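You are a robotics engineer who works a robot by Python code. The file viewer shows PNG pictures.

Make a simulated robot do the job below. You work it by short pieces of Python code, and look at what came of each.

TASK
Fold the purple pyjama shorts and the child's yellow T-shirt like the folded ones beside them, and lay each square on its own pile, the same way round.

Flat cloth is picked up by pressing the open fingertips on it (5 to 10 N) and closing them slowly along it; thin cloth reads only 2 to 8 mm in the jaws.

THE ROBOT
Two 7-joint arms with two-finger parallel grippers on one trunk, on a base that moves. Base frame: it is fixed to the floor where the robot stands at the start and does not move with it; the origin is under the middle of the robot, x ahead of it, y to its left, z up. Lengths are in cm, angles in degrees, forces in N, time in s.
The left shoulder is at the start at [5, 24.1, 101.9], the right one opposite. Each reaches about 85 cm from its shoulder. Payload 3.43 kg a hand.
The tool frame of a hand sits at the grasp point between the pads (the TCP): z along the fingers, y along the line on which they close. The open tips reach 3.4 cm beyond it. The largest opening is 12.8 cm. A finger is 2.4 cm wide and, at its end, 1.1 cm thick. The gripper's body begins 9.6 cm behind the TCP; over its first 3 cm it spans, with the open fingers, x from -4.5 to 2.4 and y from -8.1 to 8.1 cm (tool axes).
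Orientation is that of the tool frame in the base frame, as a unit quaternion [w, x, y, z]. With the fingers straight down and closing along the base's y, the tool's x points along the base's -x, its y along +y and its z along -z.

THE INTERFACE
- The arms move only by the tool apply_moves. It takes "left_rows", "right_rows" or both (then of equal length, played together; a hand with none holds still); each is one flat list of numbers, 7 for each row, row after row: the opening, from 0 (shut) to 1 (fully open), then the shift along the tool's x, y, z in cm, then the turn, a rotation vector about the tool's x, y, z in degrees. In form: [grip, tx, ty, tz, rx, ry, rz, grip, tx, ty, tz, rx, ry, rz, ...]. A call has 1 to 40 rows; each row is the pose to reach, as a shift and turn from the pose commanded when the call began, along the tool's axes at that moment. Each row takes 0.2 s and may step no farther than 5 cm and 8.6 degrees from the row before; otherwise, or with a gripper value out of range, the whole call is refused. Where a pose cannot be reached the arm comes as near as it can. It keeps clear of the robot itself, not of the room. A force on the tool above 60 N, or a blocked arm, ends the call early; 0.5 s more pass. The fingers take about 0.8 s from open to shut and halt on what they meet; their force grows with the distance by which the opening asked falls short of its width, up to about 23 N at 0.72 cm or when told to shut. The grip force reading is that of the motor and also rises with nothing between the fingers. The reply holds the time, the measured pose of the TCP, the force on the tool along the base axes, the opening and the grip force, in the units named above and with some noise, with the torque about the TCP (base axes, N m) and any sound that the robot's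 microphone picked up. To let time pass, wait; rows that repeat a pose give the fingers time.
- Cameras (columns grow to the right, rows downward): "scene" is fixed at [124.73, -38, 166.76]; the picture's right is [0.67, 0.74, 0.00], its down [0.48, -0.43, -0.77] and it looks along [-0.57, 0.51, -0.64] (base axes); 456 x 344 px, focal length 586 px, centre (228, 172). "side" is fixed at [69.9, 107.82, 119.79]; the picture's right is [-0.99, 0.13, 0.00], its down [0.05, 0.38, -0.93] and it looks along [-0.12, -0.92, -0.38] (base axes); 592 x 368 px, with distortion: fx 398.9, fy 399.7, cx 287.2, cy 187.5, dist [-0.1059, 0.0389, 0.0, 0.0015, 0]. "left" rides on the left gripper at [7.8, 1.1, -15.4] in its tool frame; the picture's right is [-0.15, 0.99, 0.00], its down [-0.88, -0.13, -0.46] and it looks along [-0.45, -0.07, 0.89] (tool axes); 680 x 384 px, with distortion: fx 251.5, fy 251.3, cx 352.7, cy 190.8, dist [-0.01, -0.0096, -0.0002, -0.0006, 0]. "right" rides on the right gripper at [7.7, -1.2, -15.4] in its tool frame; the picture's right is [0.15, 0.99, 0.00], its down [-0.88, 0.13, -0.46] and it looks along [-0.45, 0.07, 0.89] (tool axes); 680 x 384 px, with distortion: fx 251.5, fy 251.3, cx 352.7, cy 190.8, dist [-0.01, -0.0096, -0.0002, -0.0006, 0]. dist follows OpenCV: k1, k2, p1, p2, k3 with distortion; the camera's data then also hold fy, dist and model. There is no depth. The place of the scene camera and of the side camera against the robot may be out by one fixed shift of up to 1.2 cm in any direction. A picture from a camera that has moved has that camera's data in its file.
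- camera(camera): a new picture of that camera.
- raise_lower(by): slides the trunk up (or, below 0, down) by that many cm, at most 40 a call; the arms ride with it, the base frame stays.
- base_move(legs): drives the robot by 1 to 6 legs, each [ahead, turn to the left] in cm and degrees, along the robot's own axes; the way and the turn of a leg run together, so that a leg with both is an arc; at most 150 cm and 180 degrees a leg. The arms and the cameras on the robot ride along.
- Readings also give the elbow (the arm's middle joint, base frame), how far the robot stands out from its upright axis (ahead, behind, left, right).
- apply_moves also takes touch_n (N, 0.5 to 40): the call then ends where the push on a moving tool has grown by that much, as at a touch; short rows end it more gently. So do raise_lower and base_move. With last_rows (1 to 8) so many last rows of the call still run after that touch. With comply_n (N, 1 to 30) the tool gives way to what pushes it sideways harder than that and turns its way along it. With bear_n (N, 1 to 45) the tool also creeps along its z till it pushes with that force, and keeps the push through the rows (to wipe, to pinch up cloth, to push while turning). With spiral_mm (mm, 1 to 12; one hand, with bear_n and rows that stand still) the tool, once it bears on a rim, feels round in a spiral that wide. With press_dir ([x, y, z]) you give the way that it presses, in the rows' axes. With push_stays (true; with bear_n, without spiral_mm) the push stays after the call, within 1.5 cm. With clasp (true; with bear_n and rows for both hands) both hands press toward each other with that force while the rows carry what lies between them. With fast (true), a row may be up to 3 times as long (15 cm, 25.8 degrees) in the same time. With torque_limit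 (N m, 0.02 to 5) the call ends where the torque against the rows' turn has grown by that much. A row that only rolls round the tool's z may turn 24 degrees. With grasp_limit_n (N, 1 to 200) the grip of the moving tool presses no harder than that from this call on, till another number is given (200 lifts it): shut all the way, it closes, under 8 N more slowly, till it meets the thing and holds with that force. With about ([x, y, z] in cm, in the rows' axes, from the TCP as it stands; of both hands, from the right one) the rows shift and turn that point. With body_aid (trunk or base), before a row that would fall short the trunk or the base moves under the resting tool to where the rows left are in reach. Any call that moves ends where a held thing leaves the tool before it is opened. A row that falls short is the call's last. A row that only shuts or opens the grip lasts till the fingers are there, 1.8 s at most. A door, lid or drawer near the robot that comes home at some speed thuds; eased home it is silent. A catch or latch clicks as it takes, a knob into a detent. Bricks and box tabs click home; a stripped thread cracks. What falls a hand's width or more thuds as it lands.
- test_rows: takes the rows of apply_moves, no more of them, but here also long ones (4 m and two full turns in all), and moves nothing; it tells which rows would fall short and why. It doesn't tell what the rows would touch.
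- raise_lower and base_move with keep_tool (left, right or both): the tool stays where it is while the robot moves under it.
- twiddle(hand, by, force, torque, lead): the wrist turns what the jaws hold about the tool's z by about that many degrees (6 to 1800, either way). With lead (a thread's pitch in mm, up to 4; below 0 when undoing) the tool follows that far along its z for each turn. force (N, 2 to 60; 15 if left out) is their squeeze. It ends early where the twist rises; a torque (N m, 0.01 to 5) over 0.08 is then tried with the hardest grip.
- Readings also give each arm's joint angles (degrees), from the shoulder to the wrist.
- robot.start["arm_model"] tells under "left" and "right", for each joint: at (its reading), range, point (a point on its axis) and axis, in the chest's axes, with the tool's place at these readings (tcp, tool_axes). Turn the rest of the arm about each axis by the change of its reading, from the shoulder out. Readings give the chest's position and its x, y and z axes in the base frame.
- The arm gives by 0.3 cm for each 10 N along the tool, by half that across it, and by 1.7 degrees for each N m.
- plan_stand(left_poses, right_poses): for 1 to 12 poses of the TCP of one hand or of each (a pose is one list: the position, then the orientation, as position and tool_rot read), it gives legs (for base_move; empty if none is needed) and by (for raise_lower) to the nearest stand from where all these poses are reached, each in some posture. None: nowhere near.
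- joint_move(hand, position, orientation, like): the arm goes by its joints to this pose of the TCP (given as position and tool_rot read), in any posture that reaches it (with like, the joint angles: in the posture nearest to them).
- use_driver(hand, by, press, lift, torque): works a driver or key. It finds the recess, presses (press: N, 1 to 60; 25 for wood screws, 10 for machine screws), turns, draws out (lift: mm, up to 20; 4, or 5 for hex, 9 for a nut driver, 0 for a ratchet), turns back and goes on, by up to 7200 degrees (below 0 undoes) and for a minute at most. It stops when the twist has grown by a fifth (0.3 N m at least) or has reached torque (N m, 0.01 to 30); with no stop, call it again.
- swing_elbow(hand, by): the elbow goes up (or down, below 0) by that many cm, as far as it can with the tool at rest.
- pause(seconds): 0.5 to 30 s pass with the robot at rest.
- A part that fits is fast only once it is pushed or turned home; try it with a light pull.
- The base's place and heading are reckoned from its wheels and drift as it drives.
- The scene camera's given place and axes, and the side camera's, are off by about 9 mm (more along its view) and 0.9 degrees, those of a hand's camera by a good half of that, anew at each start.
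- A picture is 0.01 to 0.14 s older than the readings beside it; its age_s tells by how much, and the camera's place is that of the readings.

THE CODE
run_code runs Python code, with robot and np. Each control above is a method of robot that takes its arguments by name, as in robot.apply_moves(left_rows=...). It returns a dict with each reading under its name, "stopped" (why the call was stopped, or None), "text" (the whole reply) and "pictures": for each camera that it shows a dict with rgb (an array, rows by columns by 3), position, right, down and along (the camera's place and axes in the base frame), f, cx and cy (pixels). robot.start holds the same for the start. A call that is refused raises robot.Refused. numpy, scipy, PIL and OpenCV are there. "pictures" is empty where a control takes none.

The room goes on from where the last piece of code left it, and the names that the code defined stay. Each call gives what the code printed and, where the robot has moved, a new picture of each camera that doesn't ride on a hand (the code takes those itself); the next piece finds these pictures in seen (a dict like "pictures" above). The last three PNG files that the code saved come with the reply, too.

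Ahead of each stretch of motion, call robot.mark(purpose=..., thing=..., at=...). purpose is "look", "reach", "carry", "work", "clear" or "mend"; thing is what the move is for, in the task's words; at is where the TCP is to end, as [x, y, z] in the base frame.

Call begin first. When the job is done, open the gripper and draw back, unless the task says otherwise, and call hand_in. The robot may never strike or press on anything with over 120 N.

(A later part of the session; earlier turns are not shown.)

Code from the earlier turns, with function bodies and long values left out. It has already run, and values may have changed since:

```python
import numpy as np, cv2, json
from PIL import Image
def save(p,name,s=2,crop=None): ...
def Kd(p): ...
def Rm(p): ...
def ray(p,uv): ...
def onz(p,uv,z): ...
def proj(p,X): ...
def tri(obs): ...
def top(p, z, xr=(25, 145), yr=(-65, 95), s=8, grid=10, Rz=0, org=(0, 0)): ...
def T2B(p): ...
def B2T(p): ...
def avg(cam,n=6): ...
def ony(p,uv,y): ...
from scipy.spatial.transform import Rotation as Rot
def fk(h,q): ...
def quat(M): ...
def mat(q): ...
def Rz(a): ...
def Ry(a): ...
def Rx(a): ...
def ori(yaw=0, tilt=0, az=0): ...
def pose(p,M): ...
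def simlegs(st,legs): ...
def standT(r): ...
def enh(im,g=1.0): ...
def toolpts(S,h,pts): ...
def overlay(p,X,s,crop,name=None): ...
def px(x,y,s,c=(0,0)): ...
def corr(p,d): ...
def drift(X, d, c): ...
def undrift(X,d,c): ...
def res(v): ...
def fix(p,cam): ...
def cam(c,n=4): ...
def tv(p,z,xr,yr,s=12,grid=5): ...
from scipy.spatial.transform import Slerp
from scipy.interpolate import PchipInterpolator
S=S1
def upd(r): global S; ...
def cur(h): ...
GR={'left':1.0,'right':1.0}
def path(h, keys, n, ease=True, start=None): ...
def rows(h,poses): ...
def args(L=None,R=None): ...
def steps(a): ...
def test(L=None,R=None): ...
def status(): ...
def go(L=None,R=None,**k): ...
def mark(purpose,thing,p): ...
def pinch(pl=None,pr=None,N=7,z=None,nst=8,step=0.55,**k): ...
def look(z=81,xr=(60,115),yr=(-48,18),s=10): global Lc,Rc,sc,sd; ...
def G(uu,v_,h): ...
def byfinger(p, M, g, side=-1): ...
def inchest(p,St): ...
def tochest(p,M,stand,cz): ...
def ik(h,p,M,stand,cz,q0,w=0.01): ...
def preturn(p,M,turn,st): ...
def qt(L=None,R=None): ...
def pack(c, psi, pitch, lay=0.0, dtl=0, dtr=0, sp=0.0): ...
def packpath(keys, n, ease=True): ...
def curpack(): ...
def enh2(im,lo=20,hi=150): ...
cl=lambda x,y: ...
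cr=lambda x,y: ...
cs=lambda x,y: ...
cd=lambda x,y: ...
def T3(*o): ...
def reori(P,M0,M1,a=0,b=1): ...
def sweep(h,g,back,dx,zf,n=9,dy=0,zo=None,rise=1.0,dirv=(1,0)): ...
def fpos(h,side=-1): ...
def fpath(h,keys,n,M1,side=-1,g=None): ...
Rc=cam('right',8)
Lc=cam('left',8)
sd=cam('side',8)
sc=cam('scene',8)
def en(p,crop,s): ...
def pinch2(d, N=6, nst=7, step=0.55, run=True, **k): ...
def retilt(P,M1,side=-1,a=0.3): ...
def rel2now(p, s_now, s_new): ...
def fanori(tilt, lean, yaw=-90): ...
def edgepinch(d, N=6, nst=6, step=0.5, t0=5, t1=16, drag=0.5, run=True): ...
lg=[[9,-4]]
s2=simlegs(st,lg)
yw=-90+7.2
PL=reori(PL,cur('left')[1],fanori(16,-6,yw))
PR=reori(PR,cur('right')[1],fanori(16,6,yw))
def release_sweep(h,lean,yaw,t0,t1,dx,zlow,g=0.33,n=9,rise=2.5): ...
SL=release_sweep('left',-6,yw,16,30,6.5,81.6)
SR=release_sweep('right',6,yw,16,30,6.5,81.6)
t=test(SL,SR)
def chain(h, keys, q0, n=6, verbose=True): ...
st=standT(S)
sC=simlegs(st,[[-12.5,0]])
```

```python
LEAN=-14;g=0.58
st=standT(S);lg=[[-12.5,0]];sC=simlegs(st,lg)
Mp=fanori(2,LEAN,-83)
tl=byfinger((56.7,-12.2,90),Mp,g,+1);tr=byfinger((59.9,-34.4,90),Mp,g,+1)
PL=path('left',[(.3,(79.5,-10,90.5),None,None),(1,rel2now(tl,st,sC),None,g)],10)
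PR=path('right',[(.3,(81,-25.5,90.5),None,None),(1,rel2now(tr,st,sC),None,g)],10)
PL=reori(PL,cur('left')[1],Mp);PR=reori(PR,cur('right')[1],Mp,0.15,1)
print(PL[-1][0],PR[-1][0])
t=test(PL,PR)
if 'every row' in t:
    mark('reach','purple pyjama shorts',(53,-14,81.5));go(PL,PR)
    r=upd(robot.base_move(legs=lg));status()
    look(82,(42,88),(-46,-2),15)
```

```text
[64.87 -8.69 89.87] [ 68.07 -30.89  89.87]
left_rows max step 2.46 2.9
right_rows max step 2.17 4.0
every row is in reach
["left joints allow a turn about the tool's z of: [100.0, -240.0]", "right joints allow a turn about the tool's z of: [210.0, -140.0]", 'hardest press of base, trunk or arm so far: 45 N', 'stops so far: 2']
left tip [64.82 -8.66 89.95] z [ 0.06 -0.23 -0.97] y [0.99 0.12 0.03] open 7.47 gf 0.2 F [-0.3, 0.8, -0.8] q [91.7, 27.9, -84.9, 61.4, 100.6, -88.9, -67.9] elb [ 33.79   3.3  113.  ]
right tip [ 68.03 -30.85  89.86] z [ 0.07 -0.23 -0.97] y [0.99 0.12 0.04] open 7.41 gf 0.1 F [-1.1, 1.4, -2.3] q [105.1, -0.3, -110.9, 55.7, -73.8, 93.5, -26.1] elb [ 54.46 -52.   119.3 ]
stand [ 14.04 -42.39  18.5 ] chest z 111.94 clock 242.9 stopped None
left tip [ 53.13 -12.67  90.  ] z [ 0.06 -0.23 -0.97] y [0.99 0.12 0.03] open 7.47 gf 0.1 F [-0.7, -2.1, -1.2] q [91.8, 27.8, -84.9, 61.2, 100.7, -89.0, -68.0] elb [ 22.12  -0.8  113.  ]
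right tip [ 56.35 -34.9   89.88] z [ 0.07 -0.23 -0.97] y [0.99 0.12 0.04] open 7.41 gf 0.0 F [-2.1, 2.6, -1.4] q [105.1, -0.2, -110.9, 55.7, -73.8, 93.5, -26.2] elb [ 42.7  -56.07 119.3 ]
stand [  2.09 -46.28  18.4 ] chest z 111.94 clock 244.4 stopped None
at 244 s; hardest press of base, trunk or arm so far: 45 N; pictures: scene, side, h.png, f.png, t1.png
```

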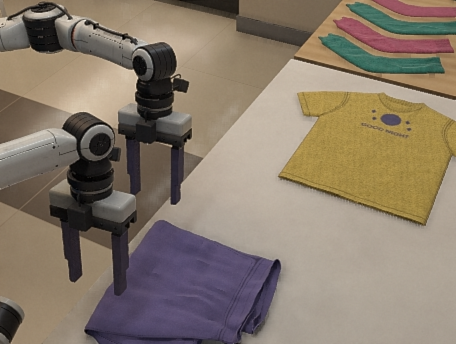

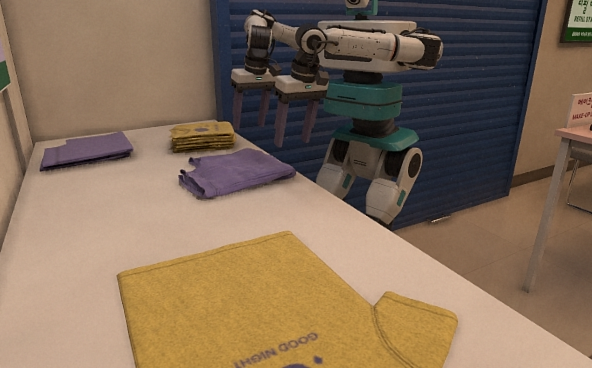

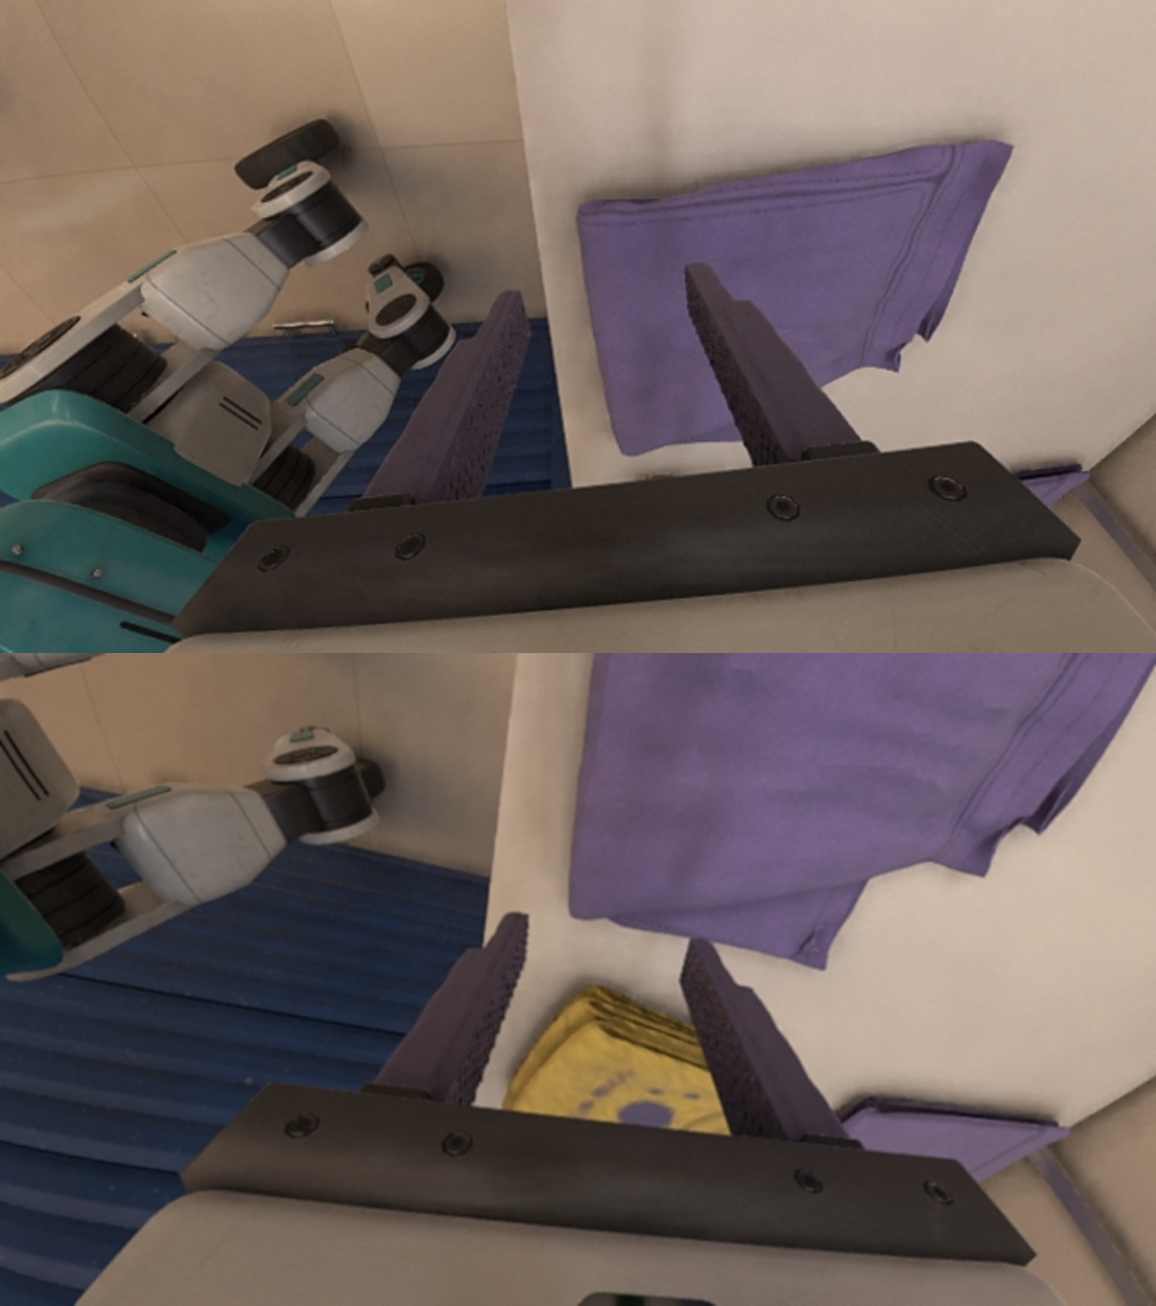

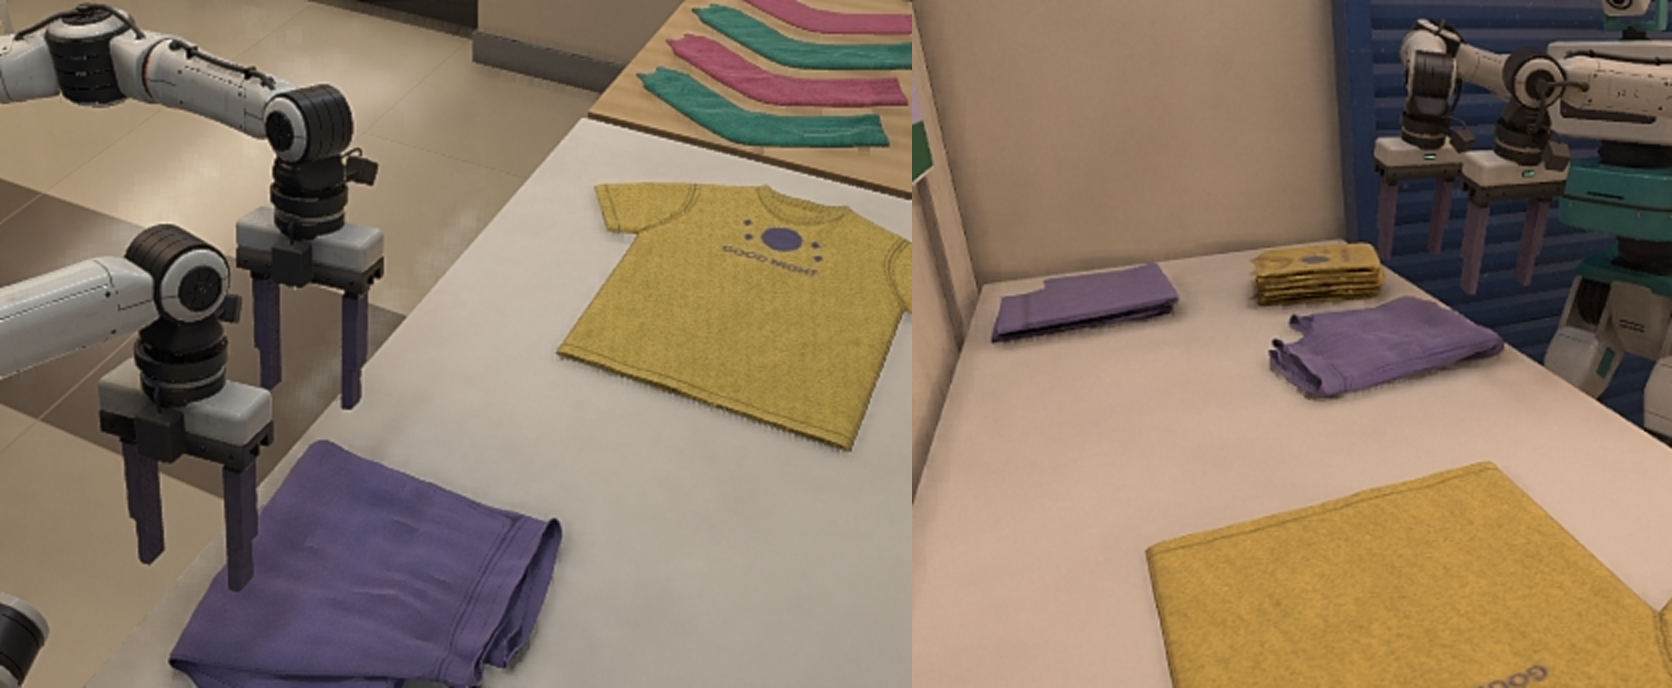

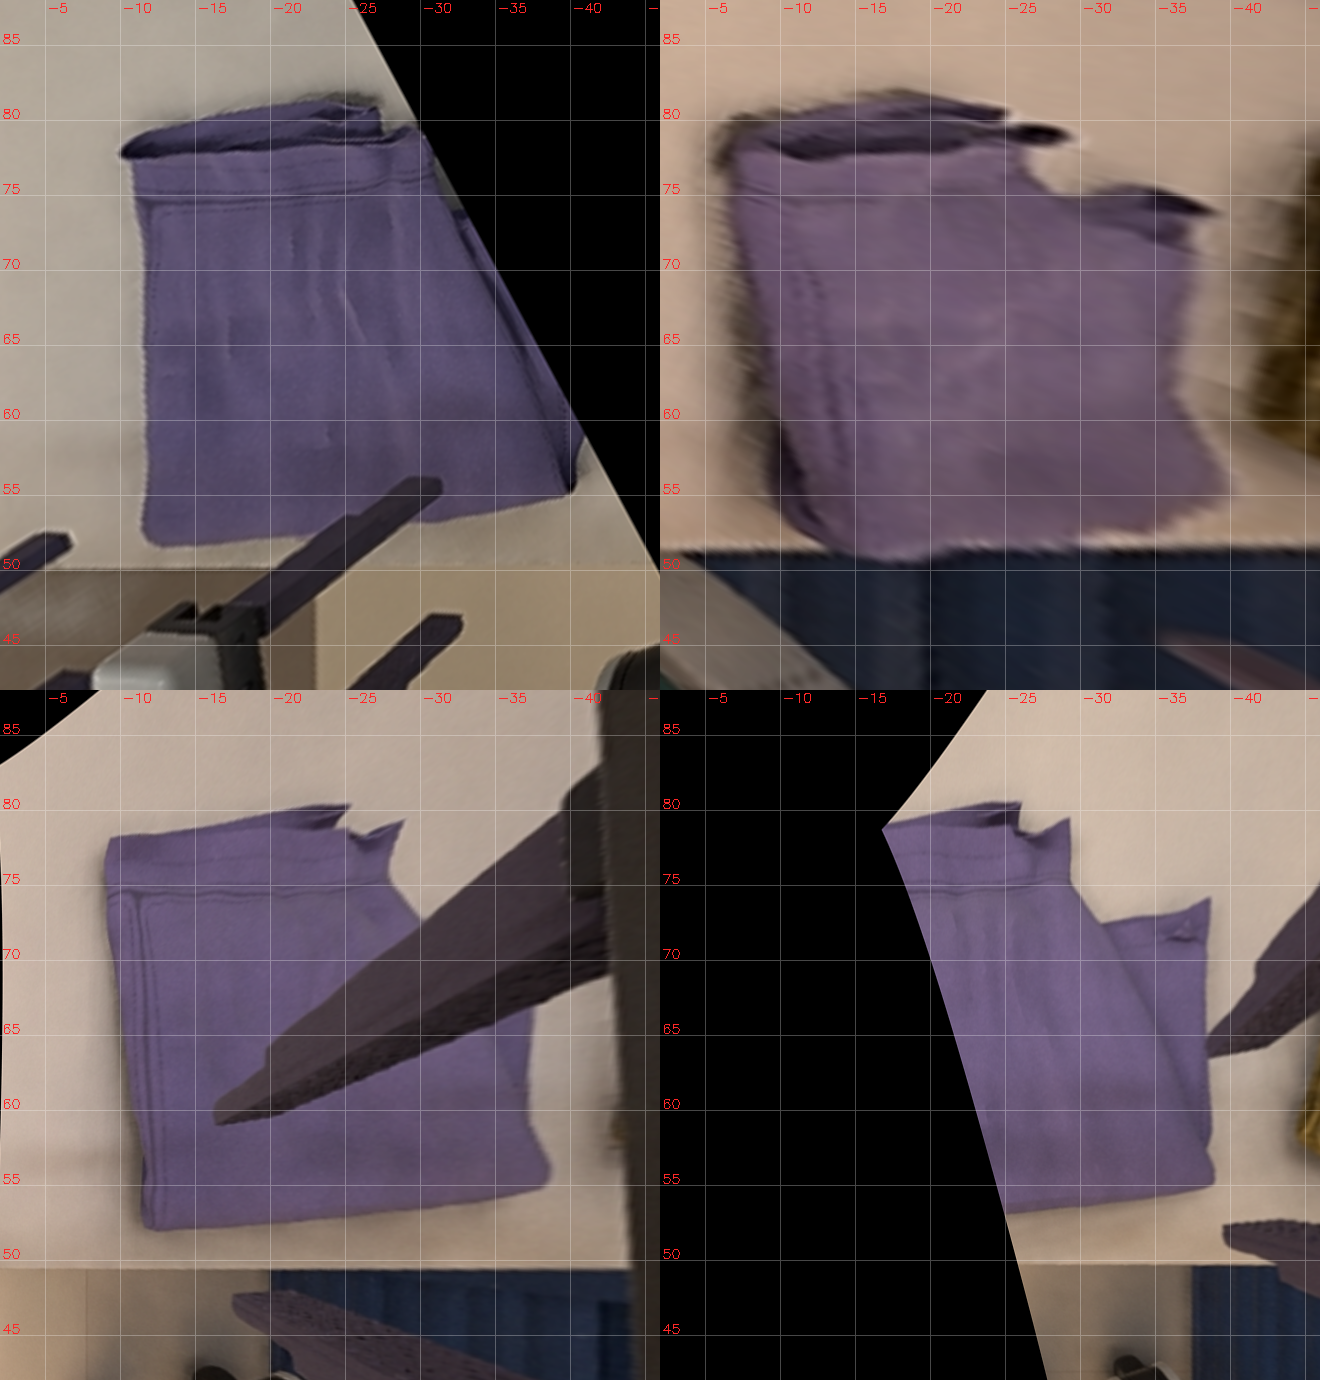

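```python
g=0.58;Mp=fanori(2,LEAN,-84);Me=fanori(2,LEAN,-90)
fl=np.array((57.0,-13.5,82.3));fr=np.array((59.4,-34.8,82.3))
PL=path('left',[(1,byfinger(fl+[0,0.3,1.2],Mp,g,1),Mp,g)],5)
PR=path('right',[(1,byfinger(fr+[0,0.3,1.2],Mp,g,1),Mp,g)],5)
def dragseq(f,e,n=9,dz=0):
    sl=Slerp([0,1],Rot.from_matrix([Mp,Me]));out=[(byfinger(f+[0,0,dz],Mp,g,1),Mp,g)]*6
    for i in range(n):
        u_=(i+1)/n;u_=.5*u_+.5*(3*u_**2-2*u_**3);Mi=sl(u_).as_matrix();out.append((byfinger(f+(np.array(e)-f)*u_+[0,0,dz],Mi,g,1),Mi,g))
    return out
el=(50.8,-13.7,82.3);er=(50.8,-35.1,82.3)
def clampseq(y,pitch=48,xl=48.6,zl=80.75,f0=None):
    # from the drag's end: swing the near finger under the overhang, raise it, close on it
    out=[];n0=np.array(f0)-g*12.8*Me[:,1];G1=0.86
    ts=[0,.45,1];N=PchipInterpolator(ts,np.array([n0,[n0[0]+0.3,y,77.2],[xl-0.4,y,74.3]]))
    for i in range(7):
        u_=(i+1)/7;Mi=fanori(2+(pitch-2)*min(1,u_*1.0),LEAN);gi=g+(G1-g)*min(1,u_*1.3)
        out.append((byfinger(N(u_),Mi,gi,-1),Mi,gi))
    Mi=fanori(pitch,LEAN)
    for i in range(5):
        u_=(i+1)/5;gi=G1-0.3*u_;out.append((byfinger([xl-0.4+0.4*u_,y,74.3+(zl-74.3)*u_],Mi,gi,-1),Mi,gi))
    for i in range(6):
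        u_=(i+1)/6;gi=(G1-0.3)*(1-u_);out.append((byfinger([xl,y,zl],Mi,max(gi,0.11),-1),Mi,gi))
    return out
CL=clampseq(-14,f0=(50.8,-14,81.2));CR=clampseq(-35.4,f0=(50.8,-35.4,81.2))
t=test(PL+dragseq(fl,el,dz=-1.4)[5:]+CL,PR+dragseq(fr,er,dz=-1.4)[5:]+CR)
for p_,M_,g_ in CL: print((p_-g_*6.4*M_[:,1]).round(1),(p_+g_*6.4*M_[:,1]).round(1))
q=S['right_joint angles']
for p_,M_,g_ in dragseq(fr,er,dz=-1.4)[5::3]+CR[::2]:
    q,e,el_=ik('right',p_,M_,standT(S),112,q);print(q,e)
```

```text
left_rows max step 2.62 6.6
right_rows max step 2.62 6.6
every row is in reach
[ 43.4 -14.   79.6] [ 51.4 -14.   80.8]
[ 43.5 -14.   78.4] [ 52.  -14.   80.7]
[ 43.7 -14.   77.3] [ 52.4 -14.   80.8]
[ 44.1 -14.   76.4] [ 53.  -14.   81.2]
[ 45.1 -14.   75.6] [ 53.9 -14.   81.8]
[ 46.5 -14.   74.9] [ 54.8 -14.   82.2]
[ 48.2 -14.   74.3] [ 55.6 -14.   82.5]
[ 48.3 -14.   75.6] [ 55.1 -14.   83.2]
[ 48.4 -14.   76.9] [ 54.7 -14.   83.9]
[ 48.4 -14.   78.2] [ 54.3 -14.   84.6]
[ 48.5 -14.   79.5] [ 53.8 -14.   85.4]
[ 48.6 -14.   80.8] [ 53.4 -14.   86.1]
[ 48.6 -14.   80.8] [ 52.6 -14.   85.2]
[ 48.6 -14.   80.8] [ 51.8 -14.   84.3]
[ 48.6 -14.   80.8] [ 51.  -14.   83.4]
[ 48.6 -14.   80.8] [ 50.2 -14.   82.5]
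[ 48.7 -14.   80.8] [ 49.5 -14.   81.7]
[ 49.1 -14.   81.3] [ 49.1 -14.   81.3]
[  96.   -1. -115.   55.  -78.   86.  -24.] 0.0
[  97.   -0. -114.   62.  -77.   85.  -17.] 0.01
[  99.    1. -114.   70.  -77.   85.   -8.] 0.01
[ 100.    1. -114.   75.  -76.   84.   -2.] 0.0
[ 102.    1. -116.   81.  -81.   81.    5.] 0.01
[ 103.   -3. -121.   88.  -92.   79.   21.] 0.01
[ 103.   -8. -126.   91. -101.   81.   34.] 0.01
[ 101.  -14. -132.   90. -110.   85.   45.] 0.01
[ 104.  -13. -130.   93. -109.   86.   44.] 0.0
[ 106.  -12. -128.   95. -107.   87.   44.] 0.0
[ 107.  -13. -127.   96. -107.   88.   44.] 0.0
[ 106.  -14. -128.   96. -107.   88.   46.] 0.0
[ 105.  -15. -128.   96. -107.   88.   47.] 0.0
at 244 s; hardest press of base, trunk or arm so far: 45 N; pictures: scene, side
```

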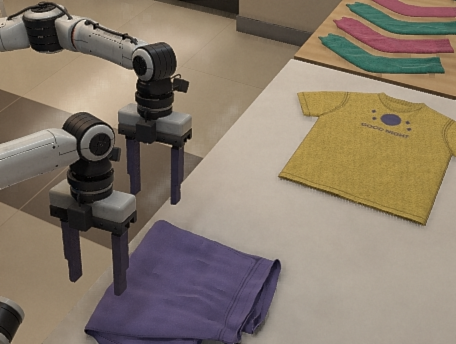

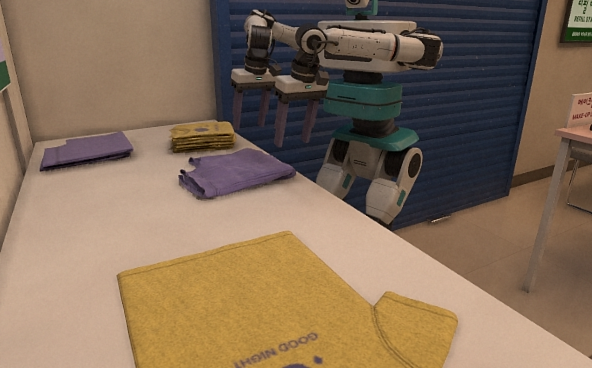

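```python
LN={'left':-14,'right':-8}
def dragseq(h,f,e,n=9,dz=0):
    Mp=fanori(2,LN[h],-84);Me=fanori(2,LN[h],-90)
    sl=Slerp([0,1],Rot.from_matrix([Mp,Me]));p0=byfinger(f+[0,0,dz],Mp,g,1)
    out=[((p0+cur(h)[0])/2,Mp,g)]+[(p0,Mp,g)]*6
    for i in range(n):
        u_=(i+1)/n;u_=.5*u_+.5*(3*u_**2-2*u_**3);Mi=sl(u_).as_matrix();out.append((byfinger(f+(np.array(e)-f)*u_+[0,0,dz],Mi,g,1),Mi,g))
    return out
fl=np.array((57.0,-13.5,82.3));fr=np.array((59.4,-34.95,82.3))
PL=path('left',[(1,byfinger(fl+[0,0.3,1.4],fanori(2,-14,-84),g,1),fanori(2,-14,-84),g)],5)
PR=path('right',[(1,byfinger(fr+[0,0.2,1.4],fanori(2,-8,-84),g,1),fanori(2,-8,-84),g)],5)
mark('work','purple pyjama shorts',(47,-15,81.3));go(PL,PR)
go(dragseq('left',fl,(50.9,-14.7,82.3)),dragseq('right',fr,(50.9,-36.3,82.3)),bear_n=4)
look(82,(38,84),(-48,-4),15)
save(sd,'t1.png',8,(190,125,330,205))
```

```text
["left joints allow a turn about the tool's z of: [100.0, -240.0]", "right joints allow a turn about the tool's z of: [200.0, -150.0]", 'hardest press of base, trunk or arm so far: 45 N', 'stops so far: 2']
left tip [ 53.39 -13.55  83.62] z [ 0.05 -0.24 -0.97] y [0.99 0.1  0.03] open 7.47 gf 0.1 F [-0.5, 0.2, 0.2] q [85.4, 26.6, -85.4, 60.7, 97.5, -83.6, -69.7] elb [ 22.49  -1.26 109.8 ]
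right tip [ 55.68 -35.2   83.55] z [ 0.05 -0.14 -0.99] y [0.99 0.11 0.03] open 7.41 gf 0.0 F [-0.7, 2.0, -1.5] q [100.2, 5.8, -111.6, 64.8, -76.7, 83.2, -21.6] elb [ 44.21 -58.96 116.7 ]
stand [  2.03 -46.29  18.4 ] chest z 111.94 clock 246.4 stopped None
["left joints allow a turn about the tool's z of: [100.0, -240.0]", "right joints allow a turn about the tool's z of: [180.0, -170.0]", 'hardest press of base, trunk or arm so far: 45 N', 'stops so far: 2']
left tip [ 47.29 -15.1   80.84] z [ 0.05 -0.25 -0.97] y [1.   0.   0.05] open 7.5 gf 0.7 F [-0.7, -0.8, 3.9] q [80.7, 37.1, -84.8, 81.3, 94.6, -80.0, -66.0] elb [ 18.12   2.54 107.9 ]
right tip [ 47.48 -36.41  80.83] z [ 0.05 -0.13 -0.99] y [ 1.   -0.    0.05] open 7.47 gf 1.4 F [1.0, 2.7, 4.7] q [101.2, 10.1, -112.8, 87.0, -80.0, 77.9, 2.1] elb [ 44.76 -61.28 117.2 ]
stand [  2.03 -46.29  18.4 ] chest z 111.93 clock 250.0 stopped None
at 250 s; hardest press of base, trunk or arm so far: 45 N; pictures: scene, side, h.png, f.png, t1.png
```

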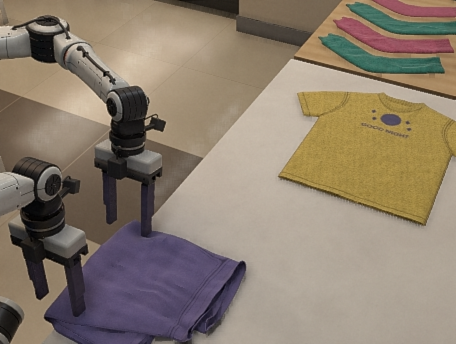

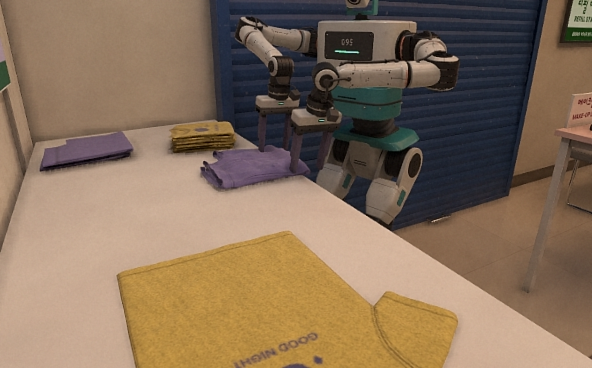

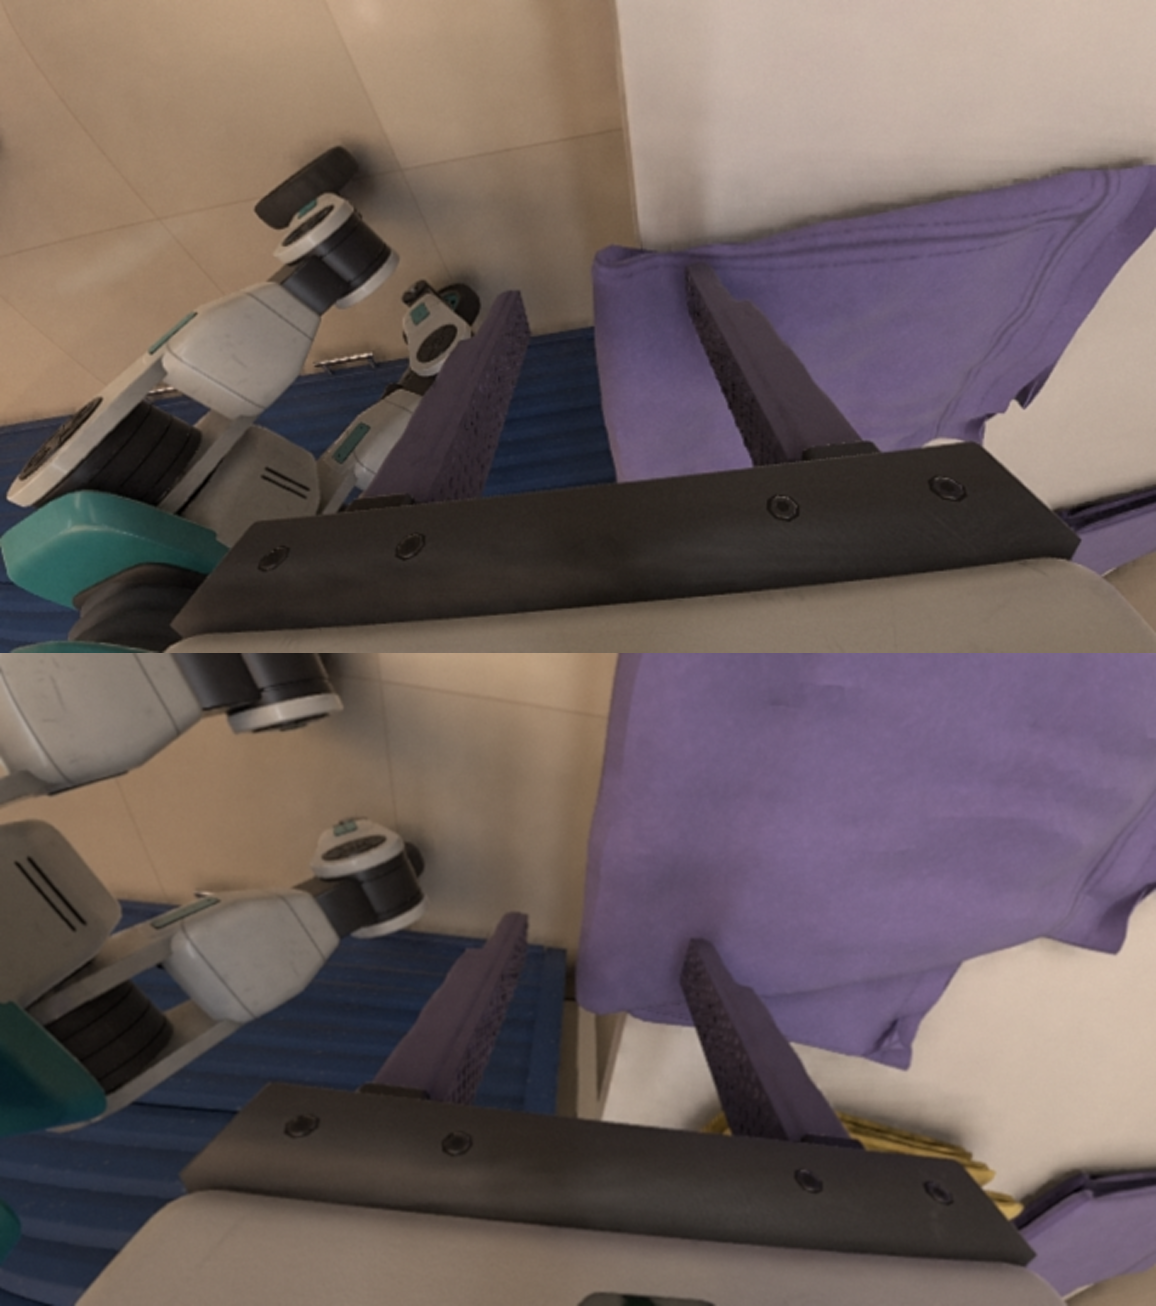

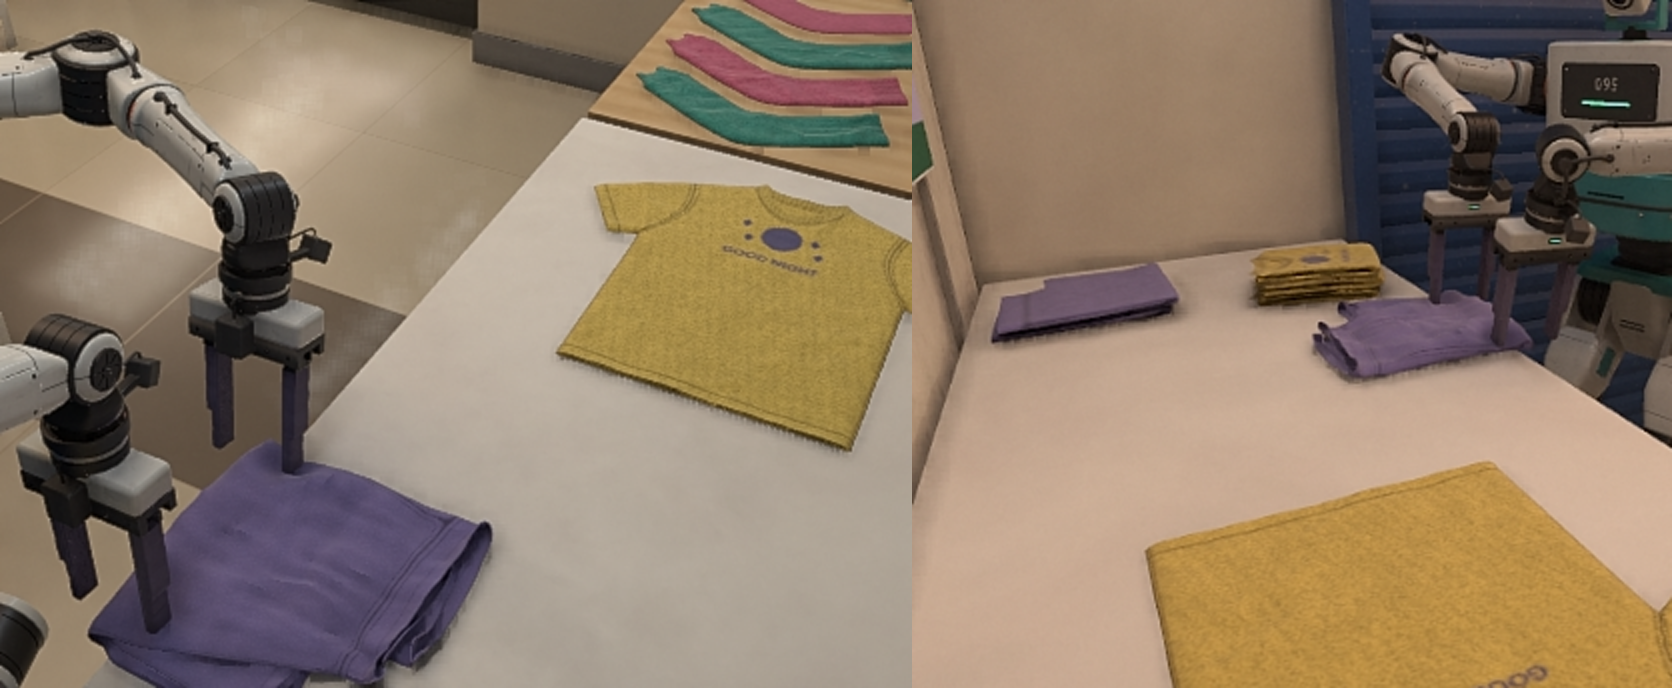

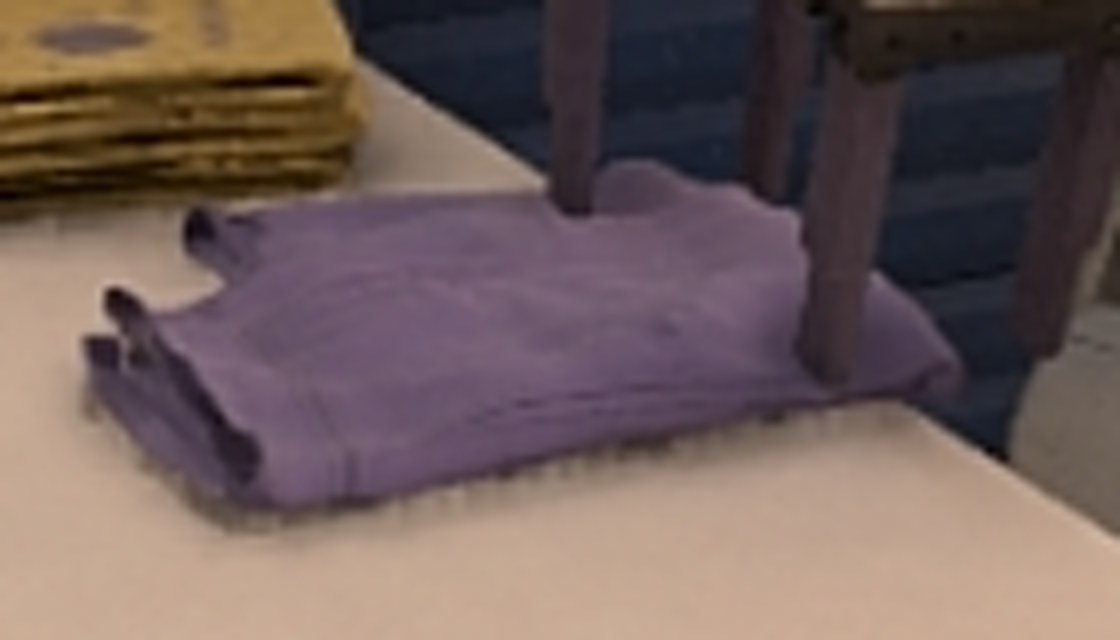

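```python
Image.fromarray(np.vstack([np.hstack([tv(sc,82,(40,80),(-48,-6),16),tv(sd,82,(40,80),(-48,-6),16)]),np.hstack([tv(Lc,81.5,(40,80),(-48,-6),16),tv(Rc,81.5,(40,80),(-48,-6),16)])])).save('t1.png')
for c,pts in((Lc,[(621,30),(632,150),(640,240)]),(Rc,[(608,1090-653),(625,1020-653)])):
    print([B2T(onz(c,px(x,y,1.7),80.1)).round(2) for x,y in pts])
print([B2T(onz(Lc,px(x,y,1.7),81.3)).round(2) for x,y in [(594,265),(598,350),(614,470)]])
print([B2T(onz(Rc,px(x,y-653,1.7),81.5)).round(2) for x,y in [(577,990),(588,850),(616,660)]])
```

```text
[array([49.27, -4.87, 80.1 ]), array([49.23, -8.76, 80.1 ]), array([ 49.19, -12.71,  80.1 ])]
[array([ 49.3 , -47.37,  80.1 ]), array([ 49.33, -41.48,  80.1 ])]
[array([ 47.01, -12.82,  81.3 ]), array([ 46.42, -17.81,  81.3 ]), array([ 45.77, -29.19,  81.3 ])]
[array([ 46.35, -38.69,  81.5 ]), array([ 45.99, -31.83,  81.5 ]), array([ 46.08, -25.71,  81.5 ])]
at 250 s; hardest press of base, trunk or arm so far: 45 N; pictures: t1.png
```

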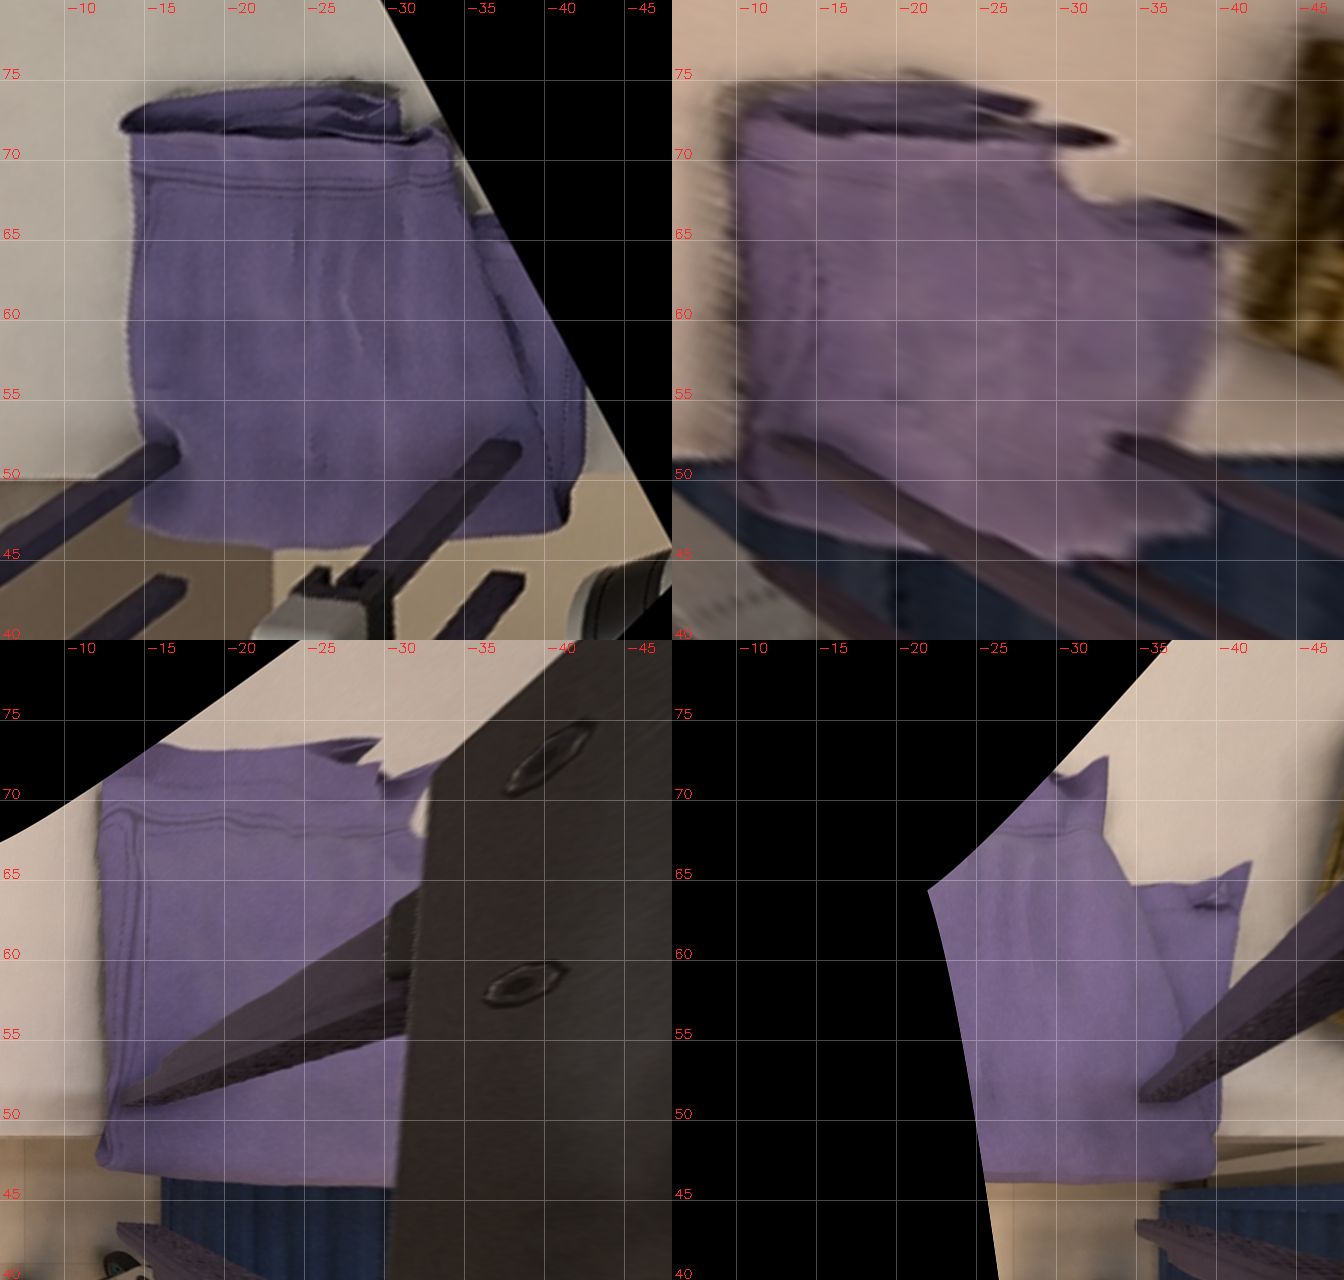

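```python
def clamp_edge(h,pitch=52,xe=49.25,lean=None,yaw=-90,zf=None,thick=1.3):
    lean=LN[h] if lean is None else lean
    p,M=cur(h);g=GR[h];f0=p+g*6.4*M[:,1];out=[]
    zf=f0[2]+0.12 if zf is None else zf
    for i in range(8):
        u_=(i+1)/8;Mi=fanori(2+(pitch-2)*u_,lean,yaw);gi=g-0.12*u_
        f=np.array([f0[0]+(xe+0.55-f0[0])*u_,f0[1],f0[2]+(zf-f0[2])*min(1,2*u_)]);out.append((byfinger(f,Mi,gi,1),Mi,gi))
    g1=g-0.12;n=9
    for i in range(n):
        u_=(i+1)/n;gi=g1*(1-u_);w=max(0,(u_-.45)/.4);w=min(w,1)
        f=np.array([xe+0.55-0.6*w,f0[1],zf+0.55*w]);out.append((byfinger(f,Mi,max(gi,thick/12.8),1),Mi,gi))
    return out+[out[-1]]*2
CL=clamp_edge('left');CR=clamp_edge('right')
for p_,M_,g_ in CL[::2]: print((p_-g_*6.4*M_[:,1]).round(1),(p_+g_*6.4*M_[:,1]).round(1),round(g_,2))
q=S['right_joint angles']
for p_,M_,g_ in CR[::3]:
    q,e,el_=ik('right',p_,M_,standT(S),112,q);print(q,e)
t=test(CL,CR)
if 'every row' in t:
    mark('work','purple pyjama shorts',CL[-1][0]);go(CL,CR)
    look(82,(38,84),(-48,-4),15)
    save(sd,'t1.png',8,(190,125,330,205))
```

```text
[ 43.7 -15.1  80. ] [ 50.8 -15.1  81. ] 0.56
[ 44.1 -15.1  78.7] [ 50.5 -15.1  81.1] 0.53
[ 44.8 -15.1  77.6] [ 50.2 -15.1  81.1] 0.51
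[ 45.7 -15.1  76.8] [ 49.9 -15.1  81.1] 0.47
[ 46.6 -15.1  77. ] [ 49.8 -15.1  81.1] 0.41
[ 47.4 -15.1  78. ] [ 49.8 -15.1  81.1] 0.31
[ 48.  -15.1  79.2] [ 49.6 -15.1  81.3] 0.2
[ 48.5 -15.1  80.5] [ 49.3 -15.1  81.6] 0.1
[ 48.8 -15.1  81.2] [ 48.8 -15.1  81.2] 0.0
[ 48.8 -15.1  81.2] [ 48.8 -15.1  81.2] 0.0
[ 102.    8. -115.   90.  -84.   77.    7.] 0.0
[ 104.    2. -120.  101. -102.   78.   31.] 0.01
[ 102.   -9. -128.  104. -116.   87.   51.] 0.01
[ 101.  -12. -130.  104. -119.   91.   56.] 0.0
[ 102.  -11. -130.  104. -119.   91.   55.] 0.0
[ 103.  -11. -128.  105. -118.   91.   54.] 0.0
[ 103.  -11. -128.  105. -118.   91.   54.] 0.0
left_rows max step 0.51 6.3
right_rows max step 0.53 6.3
every row is in reach
["left joints allow a turn about the tool's z of: [200.0, -280.0]", "right joints allow a turn about the tool's z of: [130.0, -80.0]", 'hardest press of base, trunk or arm so far: 45 N', 'stops so far: 2']
left tip [ 48.75 -15.07  81.04] z [ 0.76 -0.24 -0.6 ] y [ 0.62 -0.    0.78] open 1.55 gf 18.1 F [1.3, -1.1, 1.5] q [58.3, 62.6, -81.8, 117.3, 37.2, -31.3, -40.4] elb [  3.84   7.76 103.7 ]
right tip [ 48.62 -36.42  80.98] z [ 0.77 -0.15 -0.62] y [ 0.62 -0.    0.78] open 1.33 gf 18.3 F [-1.7, 1.4, 3.0] q [101.3, -9.5, -126.5, 105.6, -118.7, 93.9, 53.9] elb [ 40.99 -51.64 116.7 ]
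stand [  2.03 -46.29  18.4 ] chest z 111.92 clock 254.2 stopped None
at 254 s; hardest press of base, trunk or arm so far: 45 N; pictures: scene, side, h.png, f.png, t1.png
```

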